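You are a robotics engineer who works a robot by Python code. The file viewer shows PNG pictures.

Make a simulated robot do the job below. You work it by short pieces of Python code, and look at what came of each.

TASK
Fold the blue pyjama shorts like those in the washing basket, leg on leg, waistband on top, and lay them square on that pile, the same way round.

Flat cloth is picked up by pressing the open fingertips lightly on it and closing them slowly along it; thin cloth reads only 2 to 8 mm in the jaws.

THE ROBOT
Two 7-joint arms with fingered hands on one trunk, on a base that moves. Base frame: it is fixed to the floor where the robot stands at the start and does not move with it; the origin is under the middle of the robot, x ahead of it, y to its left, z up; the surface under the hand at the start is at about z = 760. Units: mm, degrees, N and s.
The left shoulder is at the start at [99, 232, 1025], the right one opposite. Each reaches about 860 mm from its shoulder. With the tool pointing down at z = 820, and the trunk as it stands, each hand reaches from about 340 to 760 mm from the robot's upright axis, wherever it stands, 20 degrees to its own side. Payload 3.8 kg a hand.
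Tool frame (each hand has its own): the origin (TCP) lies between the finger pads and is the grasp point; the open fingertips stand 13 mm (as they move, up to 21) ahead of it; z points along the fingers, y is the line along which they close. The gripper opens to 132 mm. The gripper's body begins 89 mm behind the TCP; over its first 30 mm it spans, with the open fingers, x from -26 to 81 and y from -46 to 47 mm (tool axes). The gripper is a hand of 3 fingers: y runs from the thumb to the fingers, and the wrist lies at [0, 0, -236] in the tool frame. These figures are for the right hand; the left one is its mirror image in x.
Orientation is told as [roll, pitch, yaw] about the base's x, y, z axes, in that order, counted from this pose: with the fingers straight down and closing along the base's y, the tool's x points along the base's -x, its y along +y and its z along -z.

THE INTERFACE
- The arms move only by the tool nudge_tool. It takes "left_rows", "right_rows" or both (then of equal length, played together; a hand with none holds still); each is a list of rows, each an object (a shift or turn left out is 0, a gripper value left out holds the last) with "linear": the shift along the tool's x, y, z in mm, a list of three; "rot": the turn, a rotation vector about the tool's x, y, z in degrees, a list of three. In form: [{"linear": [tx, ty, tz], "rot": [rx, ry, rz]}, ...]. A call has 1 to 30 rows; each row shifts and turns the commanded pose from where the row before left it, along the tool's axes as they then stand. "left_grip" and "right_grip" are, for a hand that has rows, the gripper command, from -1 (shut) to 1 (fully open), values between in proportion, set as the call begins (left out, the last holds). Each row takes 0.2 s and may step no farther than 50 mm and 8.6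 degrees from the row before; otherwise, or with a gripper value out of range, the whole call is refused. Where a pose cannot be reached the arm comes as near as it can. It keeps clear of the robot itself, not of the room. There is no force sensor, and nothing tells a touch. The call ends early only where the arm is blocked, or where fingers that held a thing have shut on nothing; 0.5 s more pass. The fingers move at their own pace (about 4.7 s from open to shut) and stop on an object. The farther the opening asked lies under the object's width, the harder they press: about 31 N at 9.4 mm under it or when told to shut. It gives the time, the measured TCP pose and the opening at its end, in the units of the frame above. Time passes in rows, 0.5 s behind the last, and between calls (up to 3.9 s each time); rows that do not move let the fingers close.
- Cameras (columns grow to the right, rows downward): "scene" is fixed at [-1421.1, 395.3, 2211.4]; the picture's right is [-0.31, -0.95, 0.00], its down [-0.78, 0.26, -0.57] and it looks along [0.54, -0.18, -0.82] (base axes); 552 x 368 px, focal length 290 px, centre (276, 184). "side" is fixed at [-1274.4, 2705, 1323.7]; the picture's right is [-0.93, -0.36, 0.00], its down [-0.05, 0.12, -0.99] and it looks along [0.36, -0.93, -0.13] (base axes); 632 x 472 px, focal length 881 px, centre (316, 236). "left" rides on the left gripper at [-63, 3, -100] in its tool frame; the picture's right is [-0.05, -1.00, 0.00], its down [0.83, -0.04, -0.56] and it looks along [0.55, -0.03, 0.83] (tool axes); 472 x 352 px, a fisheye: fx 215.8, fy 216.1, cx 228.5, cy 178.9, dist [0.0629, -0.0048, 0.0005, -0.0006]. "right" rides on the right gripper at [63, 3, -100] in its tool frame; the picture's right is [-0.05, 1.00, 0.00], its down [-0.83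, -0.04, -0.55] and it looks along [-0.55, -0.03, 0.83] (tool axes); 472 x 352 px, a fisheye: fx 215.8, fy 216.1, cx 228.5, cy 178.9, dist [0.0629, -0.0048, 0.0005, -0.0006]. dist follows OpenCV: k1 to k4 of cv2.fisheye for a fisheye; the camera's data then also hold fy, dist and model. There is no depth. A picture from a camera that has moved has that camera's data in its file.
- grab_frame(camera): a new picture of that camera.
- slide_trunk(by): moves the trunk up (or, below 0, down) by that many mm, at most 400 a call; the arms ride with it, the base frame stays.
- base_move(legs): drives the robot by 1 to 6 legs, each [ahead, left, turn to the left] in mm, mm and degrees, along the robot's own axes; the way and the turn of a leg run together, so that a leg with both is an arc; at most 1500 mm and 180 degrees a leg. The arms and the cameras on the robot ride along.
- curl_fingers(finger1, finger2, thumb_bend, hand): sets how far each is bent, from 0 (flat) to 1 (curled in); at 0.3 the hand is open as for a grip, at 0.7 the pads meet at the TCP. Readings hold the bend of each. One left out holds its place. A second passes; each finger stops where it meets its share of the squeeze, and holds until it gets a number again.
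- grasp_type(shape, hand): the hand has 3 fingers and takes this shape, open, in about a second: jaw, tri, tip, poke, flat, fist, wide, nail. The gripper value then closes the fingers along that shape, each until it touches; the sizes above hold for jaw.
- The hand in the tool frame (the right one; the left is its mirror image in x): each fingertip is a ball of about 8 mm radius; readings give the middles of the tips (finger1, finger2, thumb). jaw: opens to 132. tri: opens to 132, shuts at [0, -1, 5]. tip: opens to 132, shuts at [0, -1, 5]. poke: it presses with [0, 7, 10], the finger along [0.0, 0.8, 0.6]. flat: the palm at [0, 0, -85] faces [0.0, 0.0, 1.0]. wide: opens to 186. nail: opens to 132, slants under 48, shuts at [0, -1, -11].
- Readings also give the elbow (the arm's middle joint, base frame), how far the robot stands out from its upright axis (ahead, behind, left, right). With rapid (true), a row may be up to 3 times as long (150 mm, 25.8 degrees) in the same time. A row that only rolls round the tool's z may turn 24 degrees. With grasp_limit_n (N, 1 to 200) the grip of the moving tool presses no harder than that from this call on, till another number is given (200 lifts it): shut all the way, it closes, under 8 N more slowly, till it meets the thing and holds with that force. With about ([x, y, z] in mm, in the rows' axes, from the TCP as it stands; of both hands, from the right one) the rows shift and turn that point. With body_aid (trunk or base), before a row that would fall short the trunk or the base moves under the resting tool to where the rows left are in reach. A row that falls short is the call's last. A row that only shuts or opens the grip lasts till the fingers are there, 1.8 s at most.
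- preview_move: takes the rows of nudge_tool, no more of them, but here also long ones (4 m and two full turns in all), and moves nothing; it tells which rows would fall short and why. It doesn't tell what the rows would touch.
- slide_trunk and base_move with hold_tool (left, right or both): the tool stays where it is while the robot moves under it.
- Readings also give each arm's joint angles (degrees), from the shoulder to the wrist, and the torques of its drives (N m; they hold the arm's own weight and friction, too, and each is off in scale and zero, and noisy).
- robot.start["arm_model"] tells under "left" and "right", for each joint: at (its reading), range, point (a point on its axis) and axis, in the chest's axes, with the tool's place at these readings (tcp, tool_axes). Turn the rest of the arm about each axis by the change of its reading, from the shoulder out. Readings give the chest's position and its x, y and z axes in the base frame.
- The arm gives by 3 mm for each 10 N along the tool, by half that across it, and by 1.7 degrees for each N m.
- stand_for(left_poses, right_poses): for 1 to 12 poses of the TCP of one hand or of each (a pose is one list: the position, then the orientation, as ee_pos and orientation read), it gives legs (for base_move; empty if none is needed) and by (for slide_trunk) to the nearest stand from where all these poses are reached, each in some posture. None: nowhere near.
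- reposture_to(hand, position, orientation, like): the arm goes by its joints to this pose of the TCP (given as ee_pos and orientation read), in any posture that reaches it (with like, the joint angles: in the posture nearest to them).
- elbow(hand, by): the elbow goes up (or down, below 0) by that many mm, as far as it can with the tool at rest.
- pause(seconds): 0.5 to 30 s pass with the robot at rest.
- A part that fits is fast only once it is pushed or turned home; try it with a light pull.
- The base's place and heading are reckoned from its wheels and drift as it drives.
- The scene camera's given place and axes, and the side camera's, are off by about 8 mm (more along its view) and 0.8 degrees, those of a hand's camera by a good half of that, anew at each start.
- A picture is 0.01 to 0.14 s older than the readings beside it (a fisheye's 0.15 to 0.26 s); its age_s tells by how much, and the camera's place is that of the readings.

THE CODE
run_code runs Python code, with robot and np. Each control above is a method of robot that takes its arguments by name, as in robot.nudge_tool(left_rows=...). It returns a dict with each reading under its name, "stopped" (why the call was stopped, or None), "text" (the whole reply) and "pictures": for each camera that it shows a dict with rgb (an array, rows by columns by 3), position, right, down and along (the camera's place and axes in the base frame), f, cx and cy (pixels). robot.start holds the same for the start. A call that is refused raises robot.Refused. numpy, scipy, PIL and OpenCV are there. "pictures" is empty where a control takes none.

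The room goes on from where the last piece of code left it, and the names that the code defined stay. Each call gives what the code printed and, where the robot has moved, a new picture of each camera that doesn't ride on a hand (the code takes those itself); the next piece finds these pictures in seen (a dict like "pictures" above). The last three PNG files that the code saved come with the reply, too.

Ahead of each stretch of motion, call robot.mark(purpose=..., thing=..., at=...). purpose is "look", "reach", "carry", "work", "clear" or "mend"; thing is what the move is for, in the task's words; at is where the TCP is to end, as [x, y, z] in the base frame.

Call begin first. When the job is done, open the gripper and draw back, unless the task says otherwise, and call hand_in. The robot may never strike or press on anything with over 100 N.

Request:
begin()

```text
The code runs in /workdir/runs/start0.
t: 0.0
left_ee_pos: [535.8, 192.1, 961.5]
left_orientation: [-0.3, -0.2, 0.2]
left_grip_width: 131.9
left_shape: jaw
left_bend: [0.3, 0.3, 0.3]
left_fingertips: [[-11.2, 74.6, 4.9], [13.3, 74.0, 5.2], [0.3, -75.0, 3.7]]
left_joint angles: [138.4, 70.4, -83.5, 93.0, -68.4, 97.8, -35.9]
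left_joint torques: [15.3, 1.06, 6.92, -2.07, -0.03, 0.12, 0.05]
left_elbow: [340.0, 413.9, 1144.9]
right_ee_pos: [493.6, -305.1, 960.5]
right_orientation: [0.1, 0.2, -0.3]
right_grip_width: 131.9
right_shape: jaw
right_bend: [0.3, 0.3, 0.3]
right_fingertips: [[11.5, 72.8, 4.8], [-11.8, 73.6, 5.2], [-0.6, -75.5, 4.2]]
right_joint angles: [144.3, 89.1, -93.0, 101.9, -66.9, 97.8, 133.3]
right_joint torques: [9.25, -1.75, 4.99, -1.91, -0.18, -0.14, -0.02]
right_elbow: [261.1, -486.0, 1145.9]
trunk travel left (down, up): [-313.0, 168.0]
robot x, y, heading: [-1.4, 4.3, -0.1]
stands out: [620.0, 290.0, 480.0, 560.0]
chest position: [53.1, -0.1, 1013.8]
chest axes: [[0.8507, 0.0, -0.5257], [0.0, 1.0, 0.0], [0.5257, 0.0, 0.8507]]
at 0 s; pictures: scene, side
```

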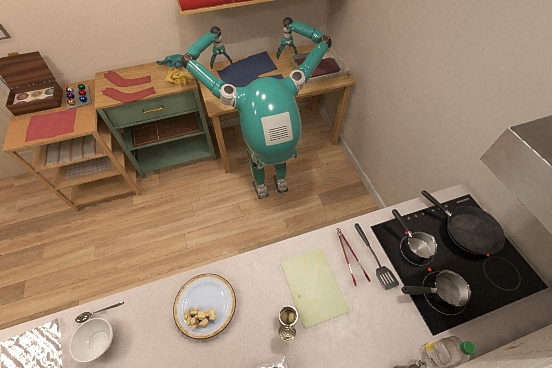

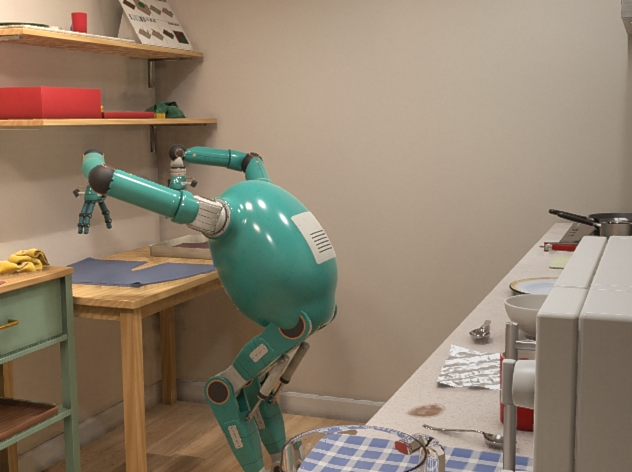

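```python
from PIL import Image
import cv2, json
print(robot.start.keys())
def save(p,name,scale=2,crop=None):
    im=Image.fromarray(np.asarray(p['rgb']).astype(np.uint8))
    if crop: im=im.crop(crop)
    im=im.resize((int(im.width*scale),int(im.height*scale)),Image.LANCZOS)
    im.save(name)
L0=robot.grab_frame(camera='left'); R0=robot.grab_frame(camera='right')
print(L0.keys()); 
L0p=L0['pictures']['left']; R0p=R0['pictures']['right']
for p in (L0p,R0p): print({k:v for k,v in p.items() if k!='rgb'})
save(L0p,'l0.png',2.5); save(R0p,'r0.png',2.5)
S0=robot.start['pictures']['scene']; D0=robot.start['pictures']['side']
save(S0,'s0.png',6,(180,10,380,130))
print(robot.start['arm_model'])
```

```text
dict_keys(['stopped', 'text', 't', 'left_ee_pos', 'left_orientation', 'left_grip_width', 'left_shape', 'left_bend', 'left_fingertips', 'left_joint angles', 'left_joint torques', 'left_elbow', 'right_ee_pos', 'right_orientation', 'right_grip_width', 'right_shape', 'right_bend', 'right_fingertips', 'right_joint angles', 'right_joint torques', 'right_elbow', 'trunk travel left (down, up)', 'robot x, y, heading', 'stands out', 'chest position', 'chest axes', 'pictures', 'arm_model'])
dict_keys(['stopped', 'text', 'taken', 'pictures'])
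{'position': array([ 598.2,  196.2, 1061.8]), 'right': array([ 0.056 , -0.9984,  0.0052]), 'down': array([-0.8319, -0.0438,  0.5532]), 'along': array([-0.552 , -0.0352, -0.833 ]), 'f': 215.8, 'cx': 228.5, 'cy': 178.9, 'fy': 216.1, 'dist': array([ 0.0629, -0.0048,  0.0005, -0.0006]), 'model': 'fisheye', 'age_s': 0.207}
{'position': array([ 430.3, -301.2, 1061.2]), 'right': array([0.0566, 0.9984, 0.001 ]), 'down': array([ 0.8331, -0.0478,  0.5512]), 'along': array([ 0.5502, -0.0304, -0.8344]), 'f': 215.8, 'cx': 228.5, 'cy': 178.9, 'fy': 216.1, 'dist': array([ 0.0629, -0.0048,  0.0005, -0.0006]), 'model': 'fisheye', 'age_s': 0.19}
{'left': {'at': [138.37, 70.36, -83.51, 93.02, -68.42, 97.84, -35.94], 'range': [[-66.0, 170.0], [-23.0, 147.0], [-147.0, 147.0], [2.0, 144.0], [-164.0, 164.0], [-115.0, 115.0], [-172.0, 172.0]], 'point': [[20.0, 173.9, 0.0], [33.6, 232.4, 34.1], [72.1, 293.5, 98.3], [175.1, 413.6, 262.0], [227.7, 355.0, 323.1], [313.2, 193.3, 409.8], [342.3, 193.0, 363.1]], 'axis': [[0.0, -0.9553, -0.2955], [-0.7474, -0.1963, 0.6347], [-0.3982, -0.6323, -0.6645], [0.8028, 0.1103, -0.586], [-0.4223, 0.799, -0.4281], [0.6867, 0.5903, 0.4243], [-0.5285, 0.0047, 0.8489]], 'slides': [False, False, False, False, False, False, False], 'tcp': [438.1, 192.1, 209.1], 'tool_axes': [[-0.8489, -0.0041, -0.5285], [-0.001, 1.0, -0.0062], [0.5285, -0.0047, -0.8489]]}, 'right': {'at': [144.29, 89.13, -93.01, 101.91, -66.94, 97.79, 133.27], 'range': [[-66.0, 170.0], [-23.0, 147.0], [-147.0, 147.0], [2.0, 144.0], [-164.0, 164.0], [-115.0, 115.0], [-172.0, 172.0]], 'point': [[20.0, -173.9, 0.0], [31.9, -232.0, 35.3], [49.4, -312.6, 85.7], [107.9, -485.6, 221.6], [168.9, -442.3, 287.6], [279.5, -305.6, 387.8], [308.2, -305.5, 340.8]], 'axis': [[0.0, -0.9553, 0.2955], [0.8119, -0.1725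, -0.5577], [0.181, -0.8339, 0.5214], [-0.7817, 0.1998, 0.5908], [0.5467, 0.6755, 0.4949], [-0.5824, 0.7313, -0.355], [0.5221, 0.0018, -0.8529]], 'slides': [False, False, False, False, False, False, False], 'tcp': [402.9, -305.2, 186.2], 'tool_axes': [[-0.8529, 0.0047, -0.522], [0.0031, 1.0, 0.0039], [0.5221, 0.0018, -0.8529]]}}
at 0 s; pictures: l0.png, r0.png, s0.png
```

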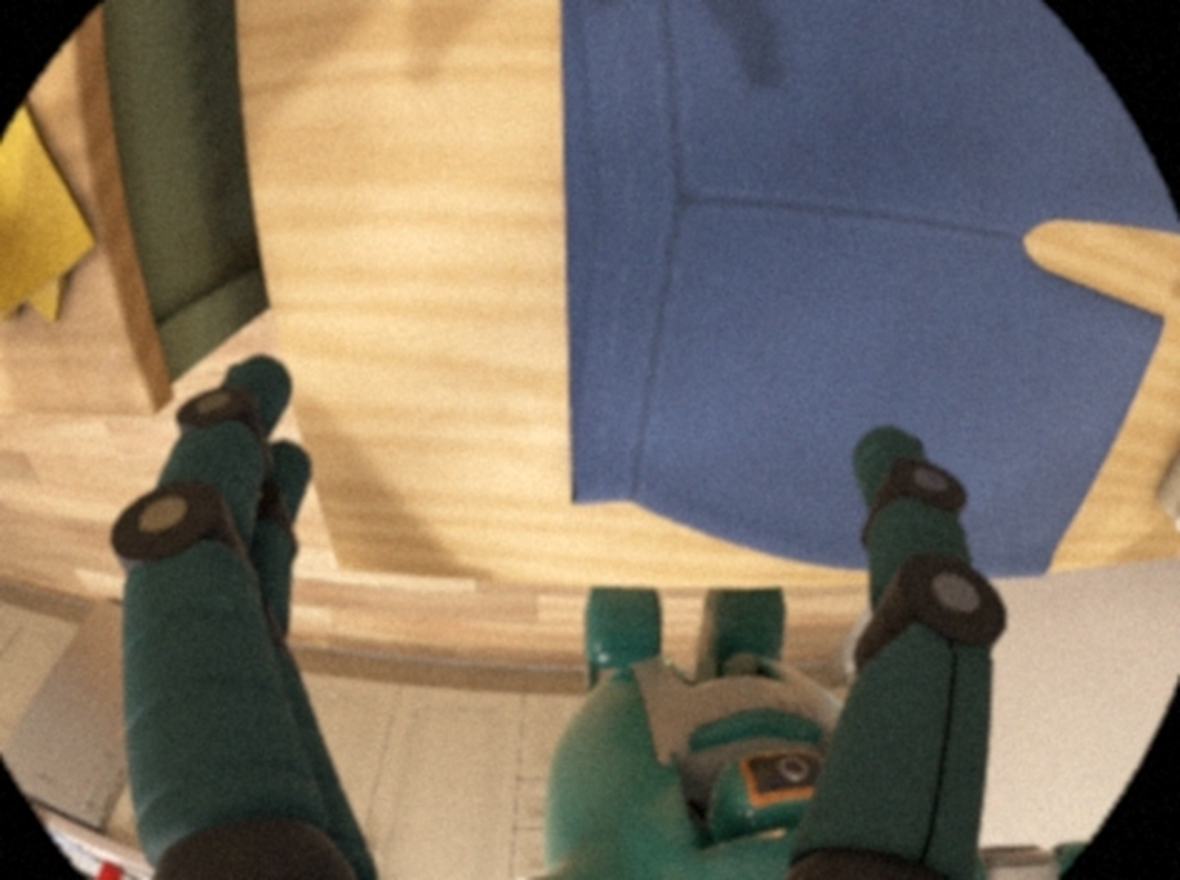

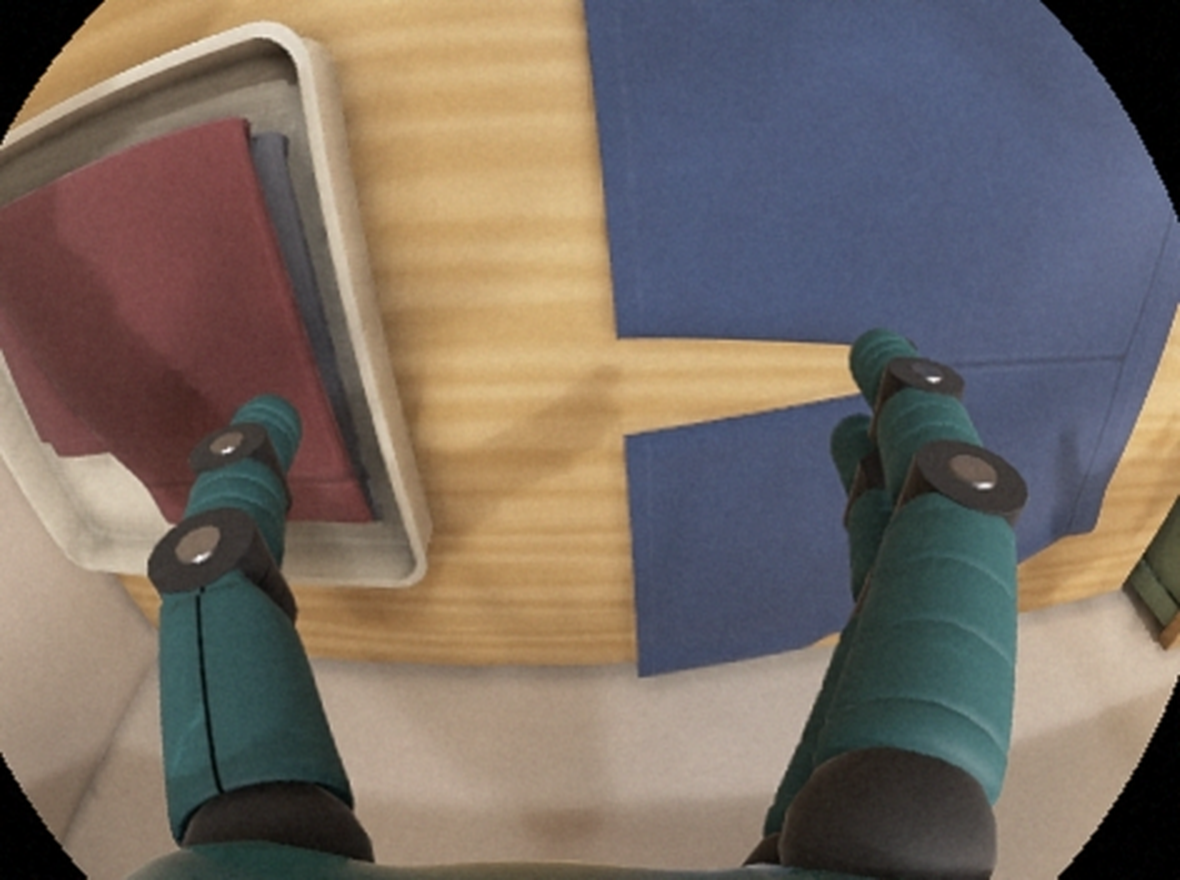

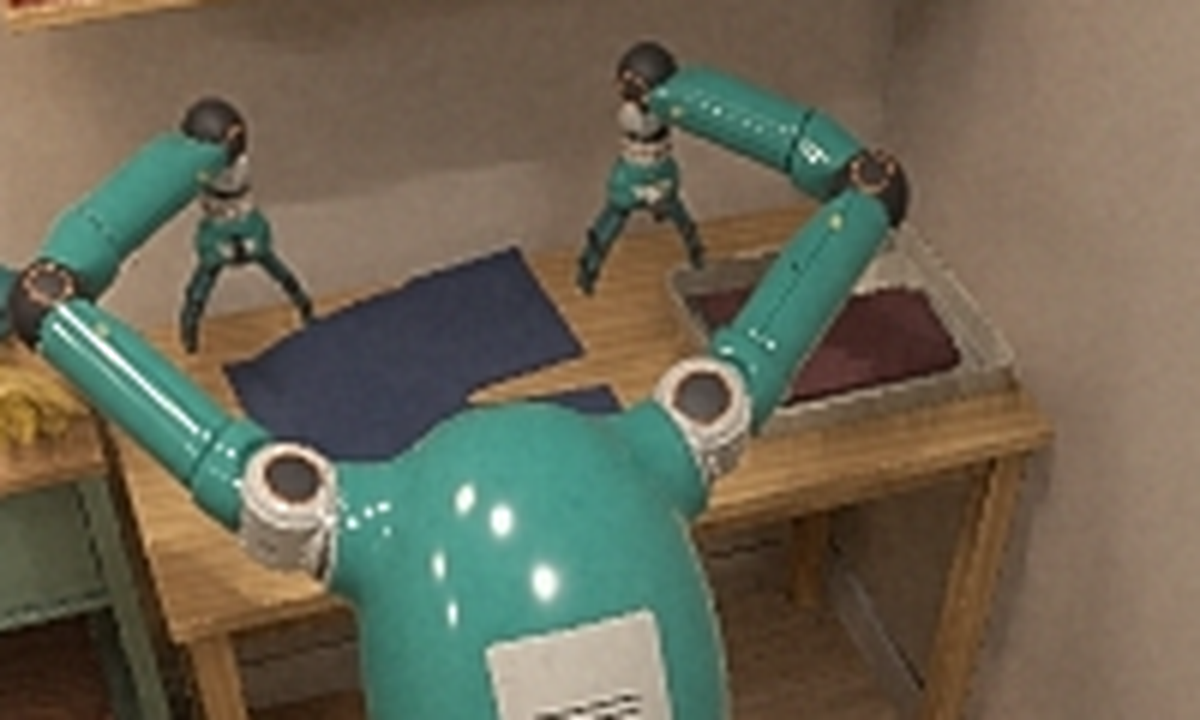

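```python
def proj(p,P):
    P=np.asarray(P,float); d=P-np.asarray(p['position'])
    x=d@np.asarray(p['right']); y=d@np.asarray(p['down']); z=d@np.asarray(p['along'])
    if p.get('model')=='fisheye':
        r=np.hypot(x,y)+1e-9; th=np.arctan2(r,z); k=p['dist']
        td=th*(1+k[0]*th**2+k[1]*th**4+k[2]*th**6+k[3]*th**8)
        return np.stack([p['cx']+p['f']*td*x/r, p['cy']+p['fy']*td*y/r],-1)
    return np.stack([p['cx']+p['f']*x/z,p['cy']+p['f']*y/z],-1)
def ray(p,uv):
    u,v=uv
    if p.get('model')=='fisheye':
        a=(u-p['cx'])/p['f']; b=(v-p['cy'])/p['fy']; td=np.hypot(a,b); th=td; k=p['dist']
        for i in range(30):
            th=th-(th*(1+k[0]*th**2+k[1]*th**4+k[2]*th**6+k[3]*th**8)-td)/(1+3*k[0]*th**2+5*k[1]*th**4+7*k[2]*th**6+9*k[3]*th**8)
        c=np.array([np.sin(th)*a/(td+1e-12),np.sin(th)*b/(td+1e-12),np.cos(th)])
    else:
        c=np.array([(u-p['cx'])/p['f'],(v-p['cy'])/p['f'],1.])
    d=c[0]*np.asarray(p['right'])+c[1]*np.asarray(p['down'])+c[2]*np.asarray(p['along'])
    return d/np.linalg.norm(d)
def onz(p,uv,z=760):
    d=ray(p,uv); o=np.asarray(p['position']); return o+d*(z-o[2])/d[2]
def tri(obs):
    A=np.zeros((3,3)); b=np.zeros(3)
    for p,uv in obs:
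        d=ray(p,uv); M=np.eye(3)-np.outer(d,d); A+=M; b+=M@np.asarray(p['position'])
    X=np.linalg.solve(A,b)
    return X,[np.round(proj(p,X)-uv,1) for p,uv in obs]
def top(p,name=None,z=760,xr=(200,900),yr=(-800,400),s=1.0,grid=True,gain=1.0,step=100):
    xs=np.arange(xr[1],xr[0],-1/s); ys=np.arange(yr[1],yr[0],-1/s)
    X,Y=np.meshgrid(xs,ys,indexing='ij')
    uv=proj(p,np.stack([X,Y,np.full_like(X,z)],-1)).astype(np.float32)
    im=cv2.remap(np.asarray(p['rgb']).astype(np.uint8),uv[...,0],uv[...,1],cv2.INTER_CUBIC)
    im=np.clip(im.astype(float)*gain,0,255).astype(np.uint8)
    if grid:
        ov=im.copy()
        for x in range(int(np.ceil(xr[0]/step))*step,xr[1]+1,step):
            r=int((xr[1]-x)*s); cv2.line(ov,(0,r),(im.shape[1],r),(255,255,255),1); cv2.putText(im,str(x),(2,r-3),0,0.45,(255,255,0),1);cv2.putText(ov,str(x),(2,r-3),0,0.45,(255,255,0),1)
        for y in range(int(np.ceil(yr[0]/step))*step,yr[1]+1,step):
            c=int((yr[1]-y)*s); cv2.line(ov,(c,0),(c,im.shape[0]),(255,255,255),1); cv2.putText(im,str(y),(c+2,12),0,0.45,(255,255,0),1);cv2.putText(ov,str(y),(c+2,12),0,0.45,(255,255,0),1)
        im=cv2.addWeighted(im,0.7,ov,0.3,0)
    if name: Image.fromarray(im).save(name)
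    return im
top(L0p,'tl.png',xr=(150,900)); top(R0p,'tr.png',xr=(150,900)); top(S0,'ts.png',xr=(150,900),gain=1.4);
```

```text
at 0 s; pictures: tl.png, tr.png, ts.png
```

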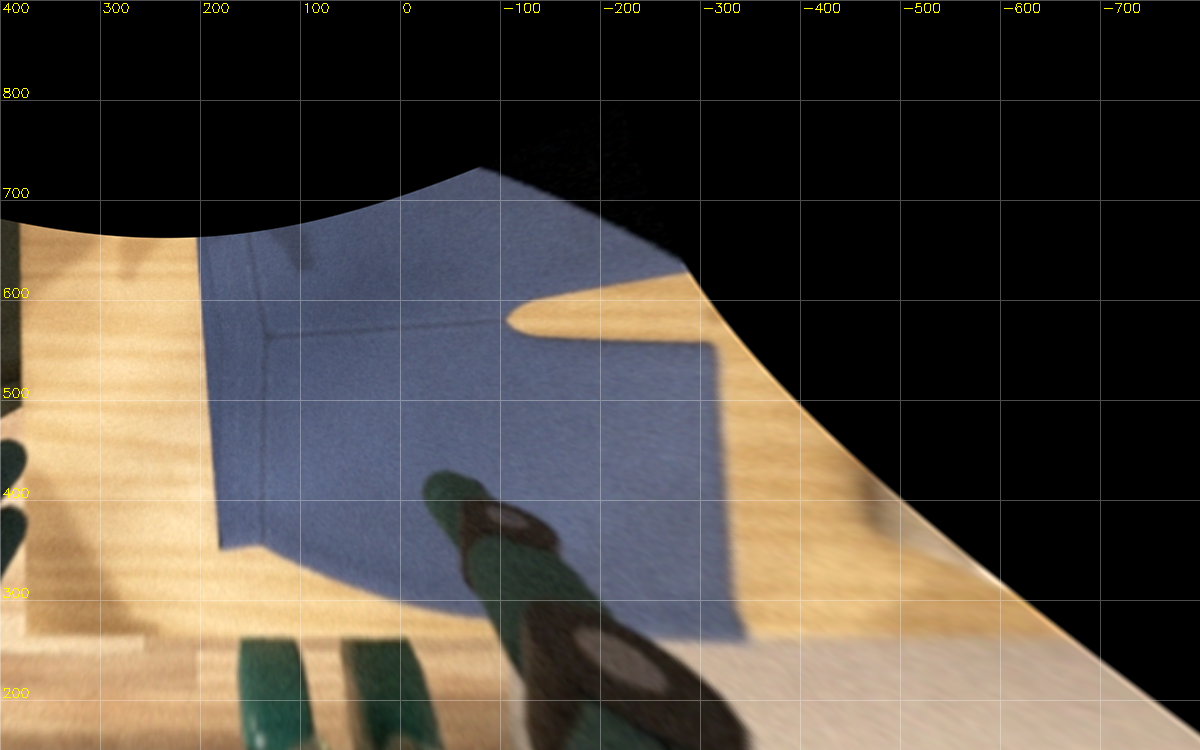

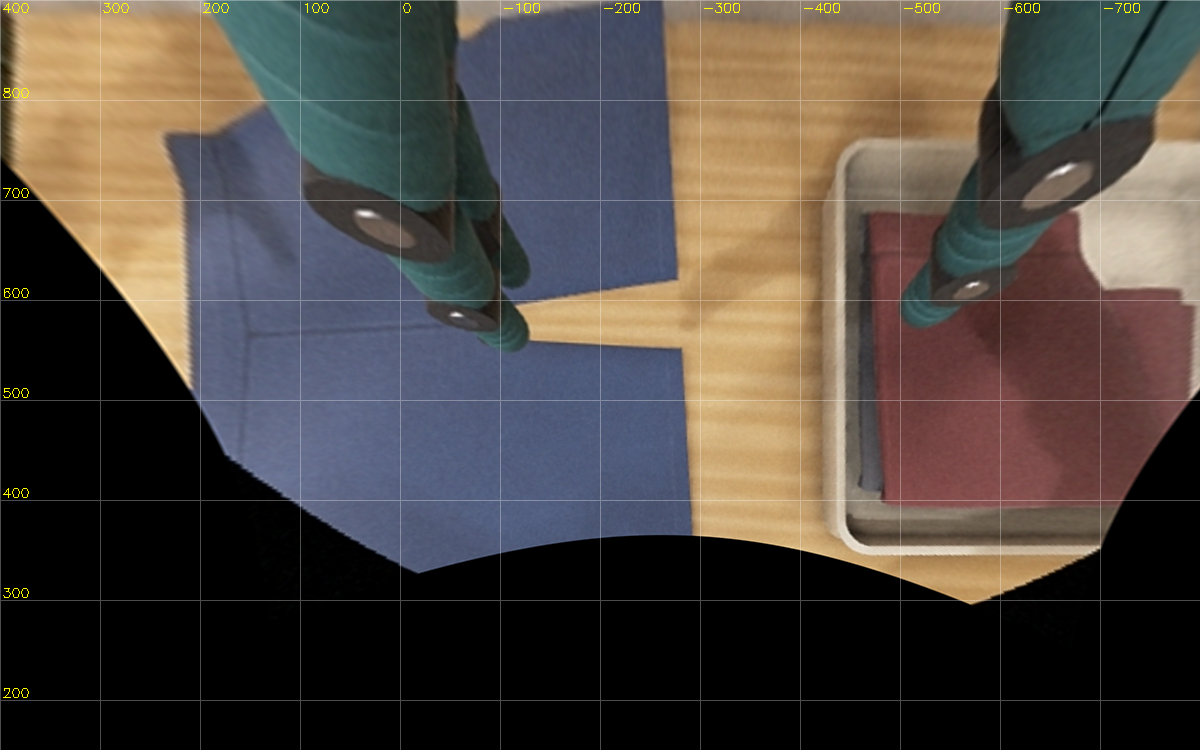

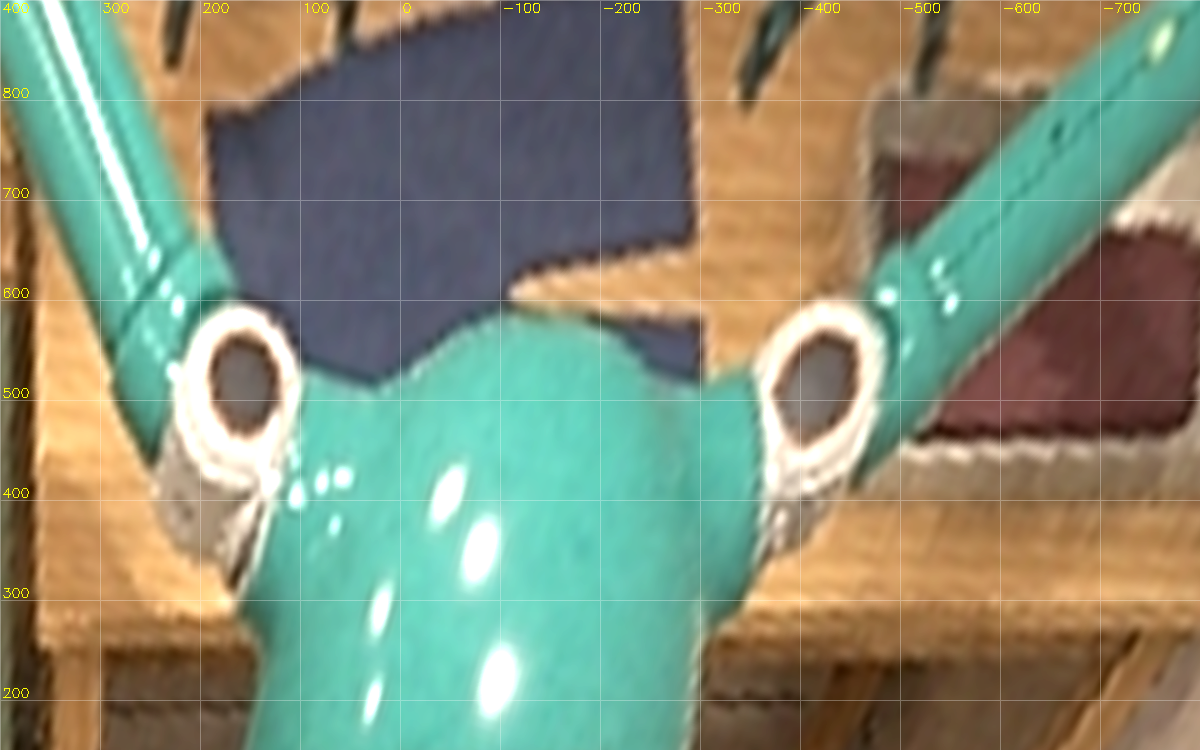

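```python
def zoom(p,name,crop,scale,gain=1.0,tick=10,gamma=1.0):
    a=np.asarray(p['rgb']).astype(float)/255
    a=np.clip((a*gain)**gamma,0,1)*255
    im=Image.fromarray(a.astype(np.uint8)).crop(crop)
    im=np.array(im.resize((im.width*scale,im.height*scale),Image.BICUBIC))
    for u in range(int(np.ceil(crop[0]/tick))*tick,crop[2],tick):
        c=int((u-crop[0]+0.5)*scale); cv2.line(im,(c,0),(c,8),(255,255,0),1)
        if u%(2*tick)==0: cv2.putText(im,str(u),(c-12,22),0,0.45,(255,255,0),1)
    for v in range(int(np.ceil(crop[1]/tick))*tick,crop[3],tick):
        r=int((v-crop[1]+0.5)*scale); cv2.line(im,(0,r),(8,r),(255,255,0),1)
        if v%(2*tick)==0: cv2.putText(im,str(v),(10,r+4),0,0.45,(255,255,0),1)
    Image.fromarray(im).save(name)
zoom(R0p,'z1.png',(0,0,200,260),5,gamma=0.8)
zoom(D0,'z2.png',(0,180,260,340),5,gamma=0.8)
zoom(S0,'z3.png',(270,30,370,100),12,gamma=0.7,tick=5)
# rough correspondences (from 2.5x pictures)
f=lambda u,v:np.array([(u+0.5)/2.5-0.5,(v+0.5)/2.5-0.5])
print(tri([(L0p,f(683,200)),(R0p,f(1124,358))]))
print(tri([(L0p,f(1164,316)),(R0p,f(617,338))]))
```

```text
(array([562.31718638, 135.16602124, 771.23831998]), [array([-0.6,  1.3]), array([-0.5,  0.8])])
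(array([ 554.34779419, -283.59336223,  772.78597255]), [array([-2.5,  2.2]), array([-1.2,  4.8])])
at 0 s; pictures: z1.png, z2.png, z3.png
```

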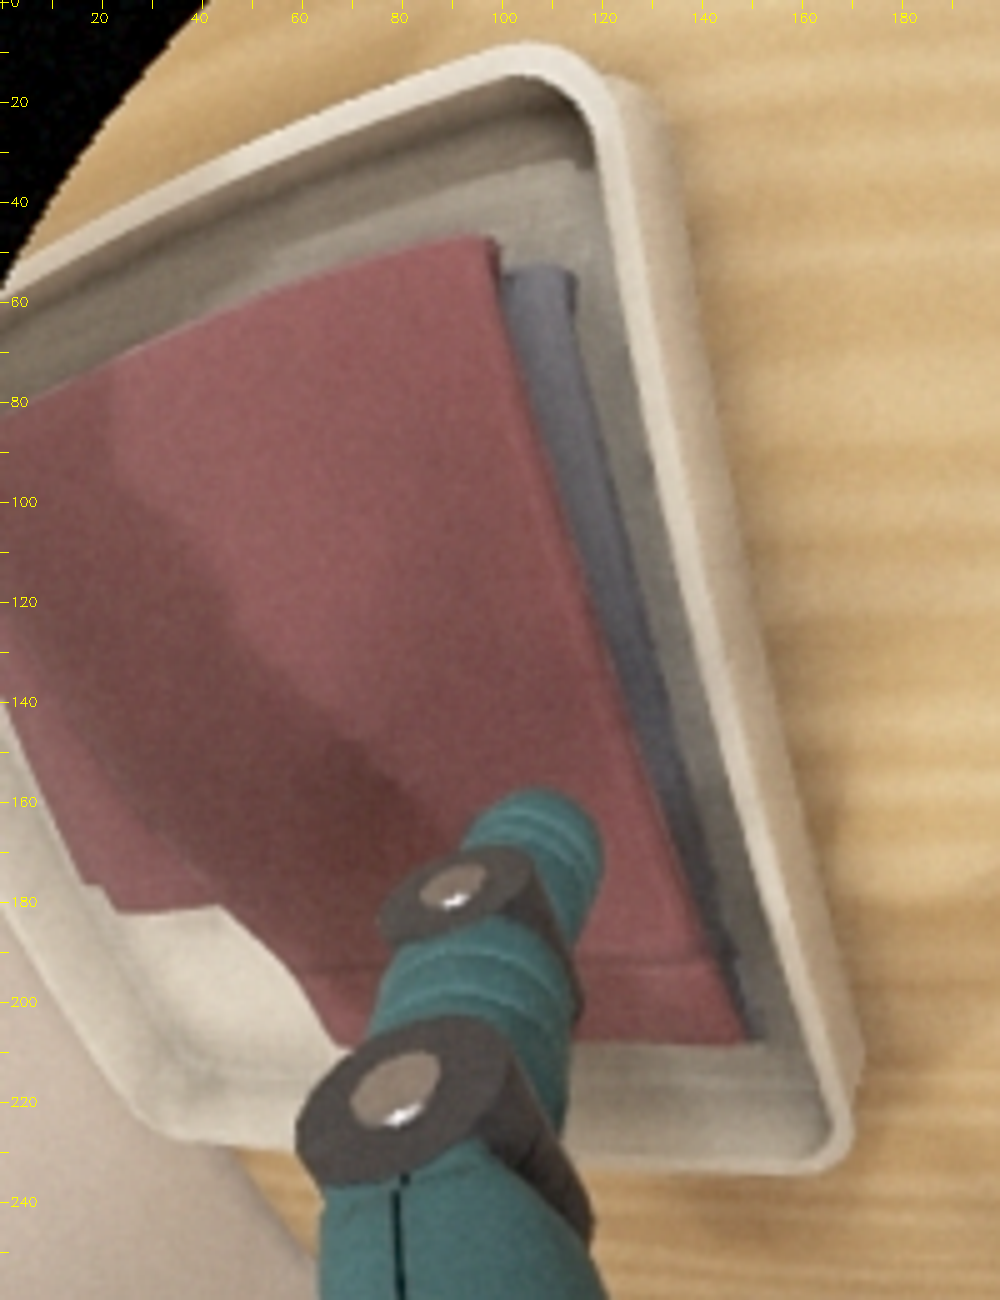

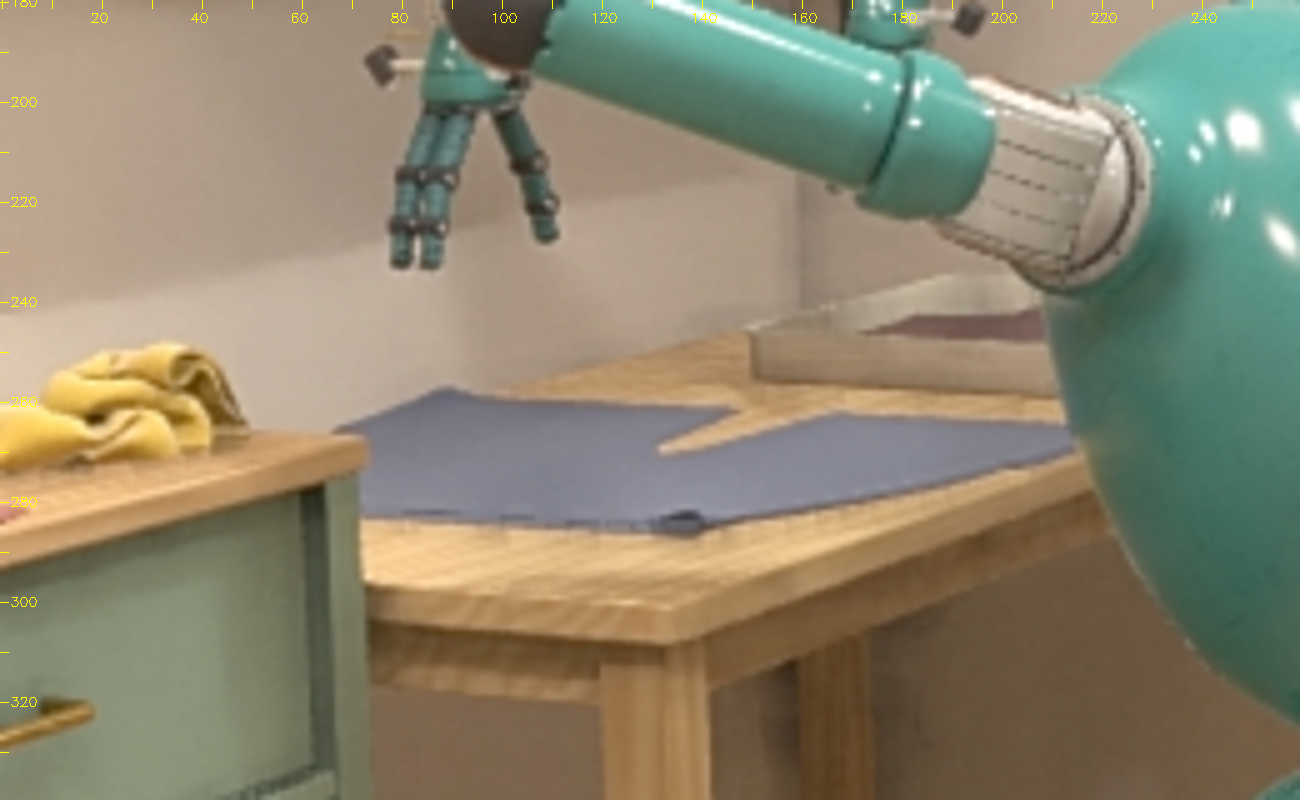

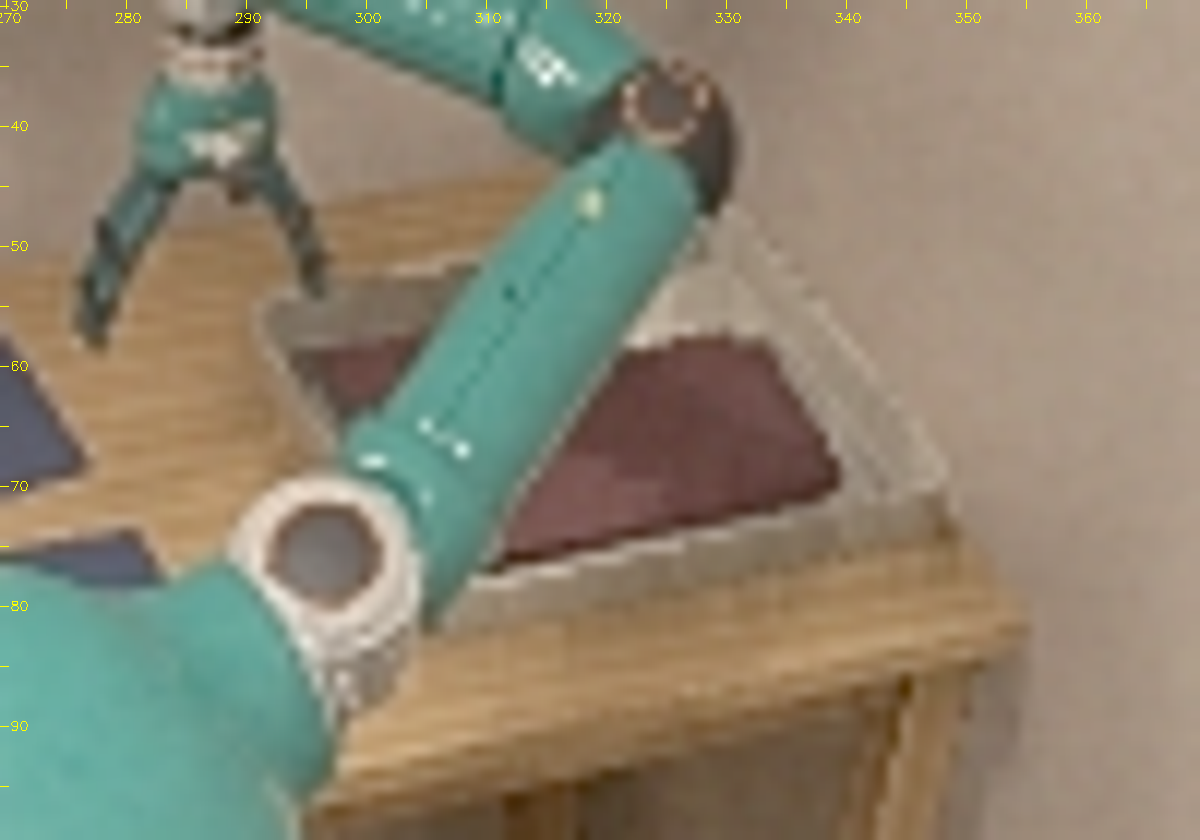

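```python
zoom(R0p,'z1.png',(220,100,472,290),5,gamma=0.8)
zoom(L0p,'z2.png',(200,50,472,250),5,gamma=0.8)
zoom(S0,'z3.png',(185,0,365,125),7,gamma=0.7,tick=5)
```

```text
at 0 s; pictures: z1.png, z2.png, z3.png
```

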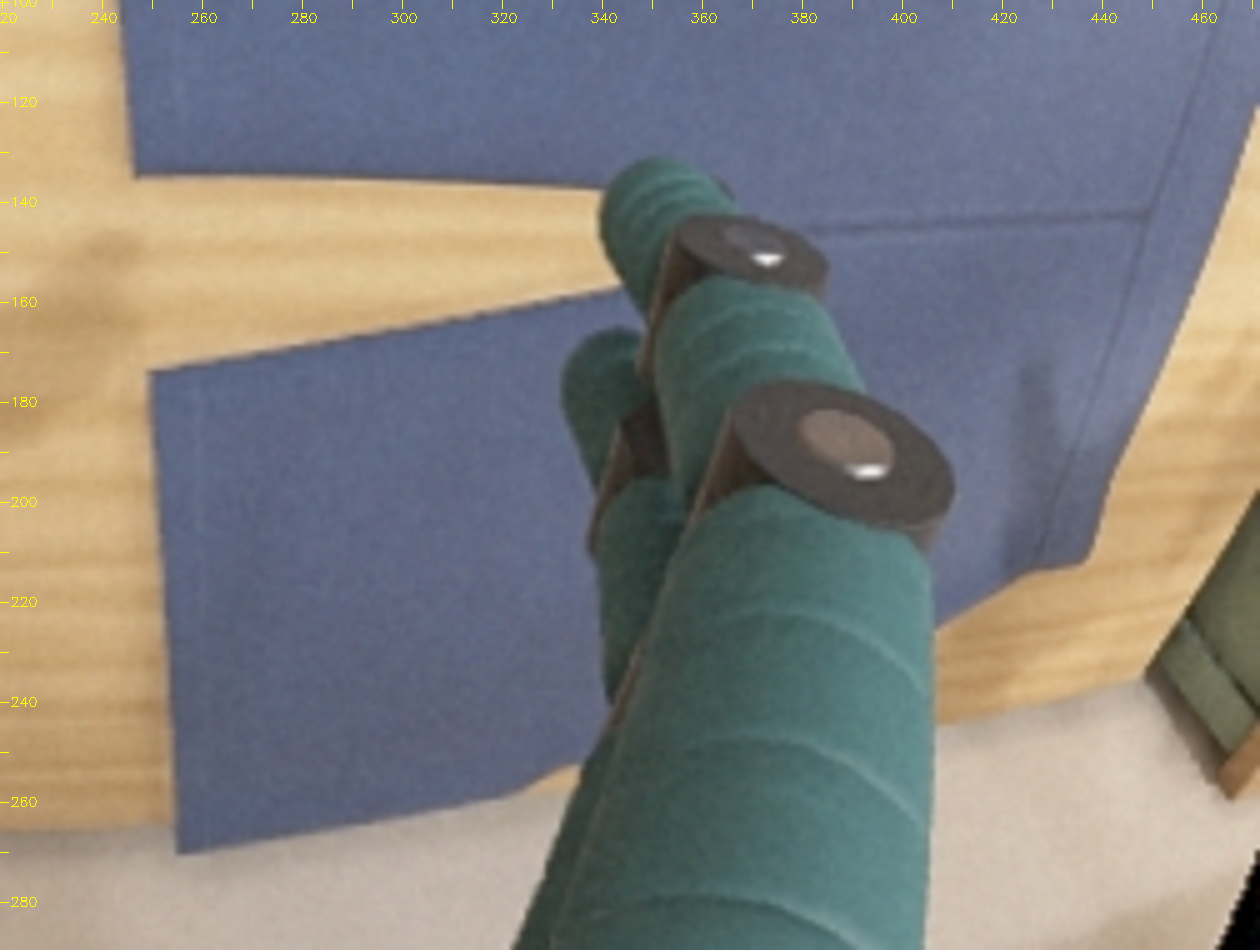

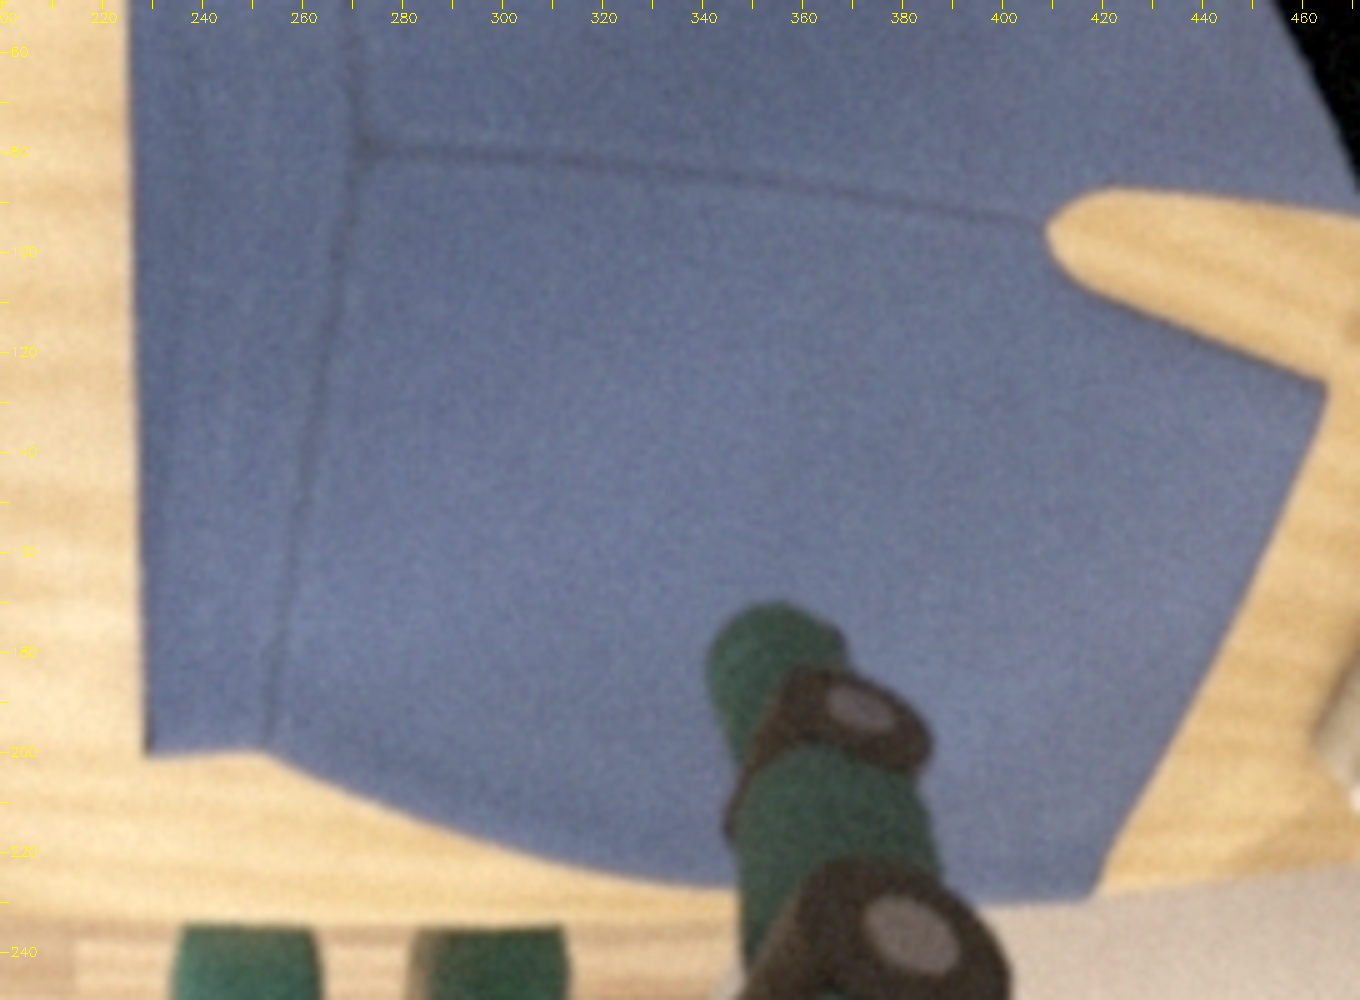

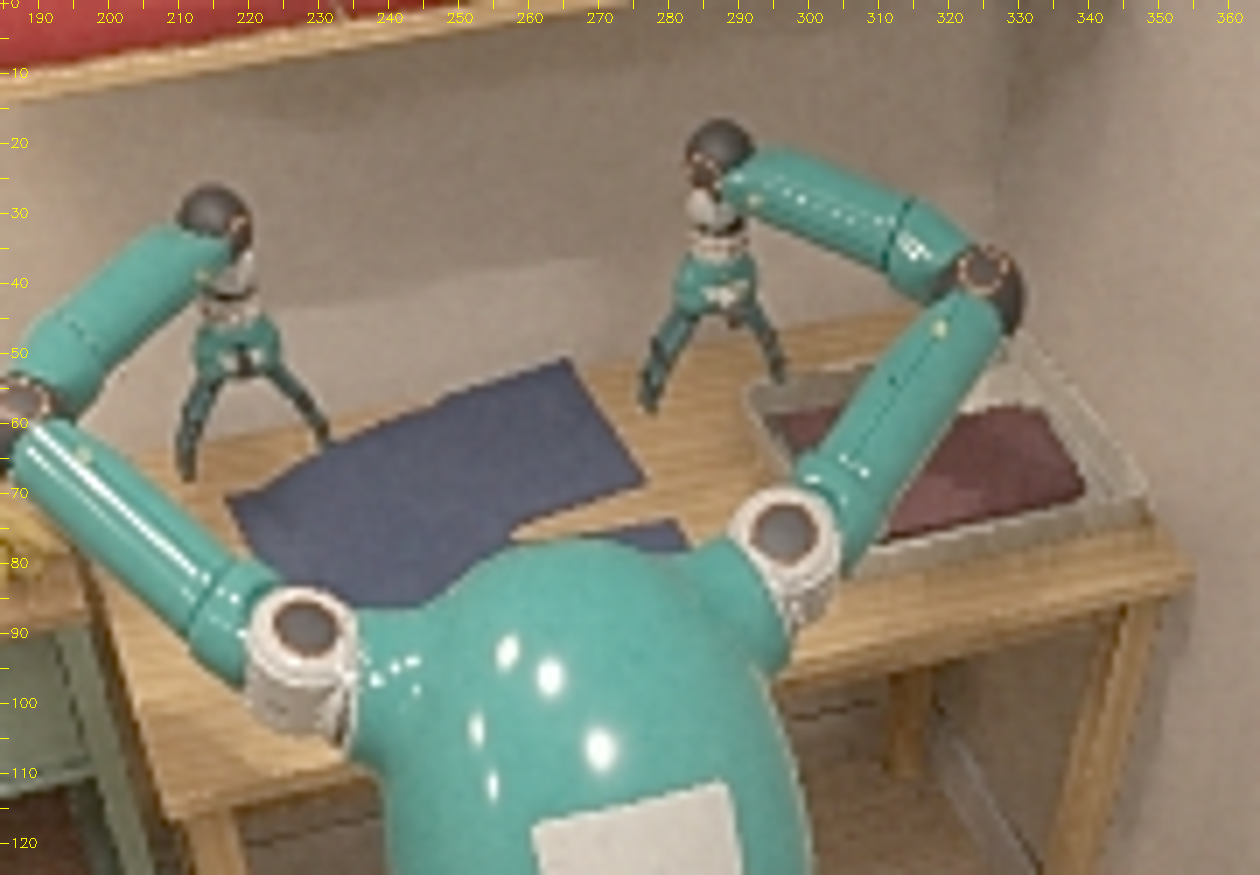

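```python
from scipy.optimize import least_squares
from scipy.spatial.transform import Rotation as Rot
R0m=np.array([[-1,0,0],[0,1,0],[0,0,-1.]])
def Rof(o): return Rot.from_euler('xyz',o,degrees=True).as_matrix()@R0m
def oof(R): return Rot.from_matrix(R@R0m.T).as_euler('xyz',degrees=True)
def pert(p,v):
    q=dict(p); Rm=Rot.from_rotvec(np.radians(v[3:6])).as_matrix()
    q['position']=np.asarray(p['position'])+v[:3]
    for k in('right','down','along'): q[k]=Rm@np.asarray(p[k])
    return q
cams={'L':L0p,'R':R0p,'S':S0,'D':D0}
flat={'crotch':{'L':(408.7,95.5),'D':(131,270.5)},
'T':{'L':(272,79.3),'R':(449,142.5)},
'nih':{'L':(465,126),'R':(246.3,134.7),'D':(166,262),'S':(280.7,73.7)},
'fih':{'R':(249.3,173.7),'D':(147,261),'S':(276.8,68.3)},
'foh':{'R':(254.7,270.5),'D':(89,257),'S':(265.7,50.6)},
'fw':{'R':(437,211.5),'S':(216.5,70.3)},
'nw':{'L':(228.3,201),'D':(139,286)},
'noh':{'L':(417.5,229.3)}}
st=robot.start
def tips(st,h): return [np.array(st[h+'_ee_pos'])+Rof(st[h+'_orientation'])@np.array(t) for t in st[h+'_fingertips']]
lt=tips(st,'left'); rt=tips(st,'right'); print(lt,rt)
wl=np.array(st['left_ee_pos'])+[0,0,236]; wr=np.array(st['right_ee_pos'])+[0,0,236]
known=[('D',lt[0],(79.5,231)),('D',lt[1],(86,231)),('D',lt[2],(108.5,226)),('S',lt[1],(211.3,66.8)),('S',rt[0],(277.5,57)),('S',wl,(215,31)),('S',wr,(287.2,21.5))]
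names=list(flat)
x0=np.concatenate([np.zeros(24),[765]]+[onz(cams[list(flat[n])[0]],list(flat[n].values())[0],765)[:2] for n in names])
def res(x):
    cs={k:pert(cams[k],x[6*i:6*i+6]) for i,k in enumerate('LRSD')}; r=[]
    for i,k in enumerate('LRSD'):
        s=(4,.3) if k in'LR' else (7,.6)
        r+=list(x[6*i:6*i+3]/s[0])+list(x[6*i+3:6*i+6]/s[1])
    for j,n in enumerate(names):
        P=np.r_[x[25+2*j:27+2*j],x[24]]
        for k,uv in flat[n].items(): r+=list((proj(cs[k],P)-uv)/0.7)
    for k,P,uv in known: r+=list((proj(cs[k],P)-uv)/1.0)
    return np.array(r)
so=least_squares(res,x0); x=so.x
np.set_printoptions(precision=1,suppress=True,linewidth=160)
print(x[:24].reshape(4,6),x[24], np.sqrt(np.diag(np.linalg.inv(so.jac.T@so.jac)))[24],so.cost)
K={n:x[25+2*j:27+2*j] for j,n in enumerate(names)}; print(K)
cal={k:x[6*i:6*i+6] for i,k in enumerate('LRSD')}
C={k:pert(cams[k],cal[k]) for k in cams}
zt=x[24]
print('table far edge',onz(C['R'],(230,265),zt-4),'near',onz(C['L'],(220,234.5),zt-4), onz(C['S'],(355,81),zt-4), onz(C['S'],(208,114),zt-4))
print('wall corner',tri([(C['S'],(327,20)),(C['D'],(159.5,215))]))
print('basket far-left rim',tri([(C['S'],(291.3,55.5)),(C['D'],(149.5,245.5)),(C['R'],(167,232))]))
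print('red waist left',tri([(C['S'],(293.7,58.7)),(C['R'],(149.5,208.5))]))
print('red hem right',tri([(C['S'],(330.5,57.3)),(C['R'],(23,182))]))
print('shelf',tri([(C['S'],(274,0)),(C['D'],(217,122))]))
```

```text
[array([546.75802137, 266.71202637, 956.24859179]), array([522.26145594, 266.02495065, 955.86621833]), array([535.77341094, 117.08110516, 958.19172096])] [array([ 482.4651378 , -232.23243272,  955.86723818]), array([ 505.76747751, -231.55373671,  955.3873053 ]), array([ 493.78959136, -380.59458218,  956.16616611])]
[[-0.7  3.5 -5.5  0.1 -0.1 -0.6]
 [ 5.1  1.5  1.4 -0.2  0.   0.2]
 [-2.3  1.7 -0.7  0.3  0.3  0.1]
 [-0.1  0.   2.4 -0.5  0.4  0.6]] 769.0236092823787 2.3315620231217555 21.252442377831287
{'crotch': array([577.2, -86.4]), 'T': array([564.2, 140.4]), 'nih': array([ 553.4, -281.1]), 'fih': array([ 622. , -275.8]), 'foh': array([ 898.2, -261.4]), 'fw': array([756. , 218.2]), 'nw': array([363.2, 188.5]), 'noh': array([ 270.7, -311.8])}
table far edge [ 876.6 -320.4  765. ] near [271.6 200.7 765. ] [ 272.2 -812.4  765. ] [259.2 373.4 765. ]
wall corner (array([ 936.9, -847.6,  902.3]), [array([0.8, 2.4]), array([-2.7, -3.4])])
basket far-left rim (array([ 709.7, -425.3,  806.5]), [array([-0.3, -0.5]), array([0.4, 0.5]), array([-0.6, -0.6])])
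red waist left (array([ 649.1, -432.3,  811.3]), [array([ 0.6, -0.4]), array([ 3.5, -1. ])])
red hem right (array([ 604. , -744.1,  785.1]), [array([-0. ,  0.1]), array([-0.3,  0.3])])
shelf (array([ 291.7, -169.9, 1375.6]), [array([ 4. , 11.5]), array([ -9. , -14.6])])
at 0 s; pictures: none, as the robot has not moved
```

```python
def ony(p,uv,y=0):
    d=ray(p,uv); o=np.asarray(p['position']); return o+d*(y-o[1])/d[1]
def onx(p,uv,xx=0):
    d=ray(p,uv); o=np.asarray(p['position']); return o+d*(xx-o[0])/d[0]
for uv in [(209,240),(211,252),(215,266),(222,286),(235,306),(258,324),(207,388),(240,182),(338,270)]:
    print(uv,ony(C['D'],uv,0))
print('knee',ony(C['D'],(206,390),110))
for xx in (650,700,750): print('shelf',onx(C['D'],(217,122),xx),onx(C['D'],(0,126),xx),onx(C['S'],(274,0),xx),onx(C['S'],(186,13),xx))
zoom(D0,'z2.png',(140,130,380,472),3,gamma=0.8)
for name,lp,rp in [('far vert',[[740,180,785,0,0,90]],[[870,-230,785,0,0,90]]),
                   ('near vert',[[380,160,790,0,0,90]],[[300,-270,790,0,0,90]]),
                   ('far, hem mid',[[740,180,785,0,0,90]],[[800,-240,785,0,0,90]]),
                   ('all',[[740,180,785,0,0,90],[380,160,790,0,0,90]],[[870,-230,785,0,0,90],[300,-270,790,0,0,90]])]:
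    r=robot.stand_for(left_poses=lp,right_poses=rp); print(name,r['text'])
```

```text
(209, 240) [199.   0. 913.]
(211, 252) [191.4   0.  871. ]
(215, 266) [176.    0.  822.4]
(222, 286) [148.8   0.  753.2]
(235, 306) [ 98.1   0.  686.2]
(258, 324) [  9.4   0.  630.2]
(207, 388) [211.3   0.  376.8]
(240, 182) [  77.6    0.  1120.3]
(338, 270) [-283.4    0.   840.5]
knee [154.8 110.  407.9]
shelf [ 650.  -911.7 1322.2] [ 650.   510.6 1305.4] [ 650.  -259.3 1280.1] [ 650.   343.2 1283.7]
shelf [  700.  -1005.7  1322.1] [ 700.   453.6 1304.8] [ 700.  -275.2 1257.7] [ 700.   341.9 1261.4]
shelf [  750.  -1099.7  1322. ] [ 750.   396.6 1304.3] [ 750.  -291.  1235.2] [ 750.   340.6 1239. ]
far vert legs: [[225.0, -75.0, 0.0], [0.0, 0.0, 15.0]]
by: 100.0
near vert legs: []
by: 100.0
far, hem mid legs: [[225.0, 0.0, 0.0]]
by: 100.0
all legs: None
by: None
at 0 s; pictures: scene, side, z2.png
```

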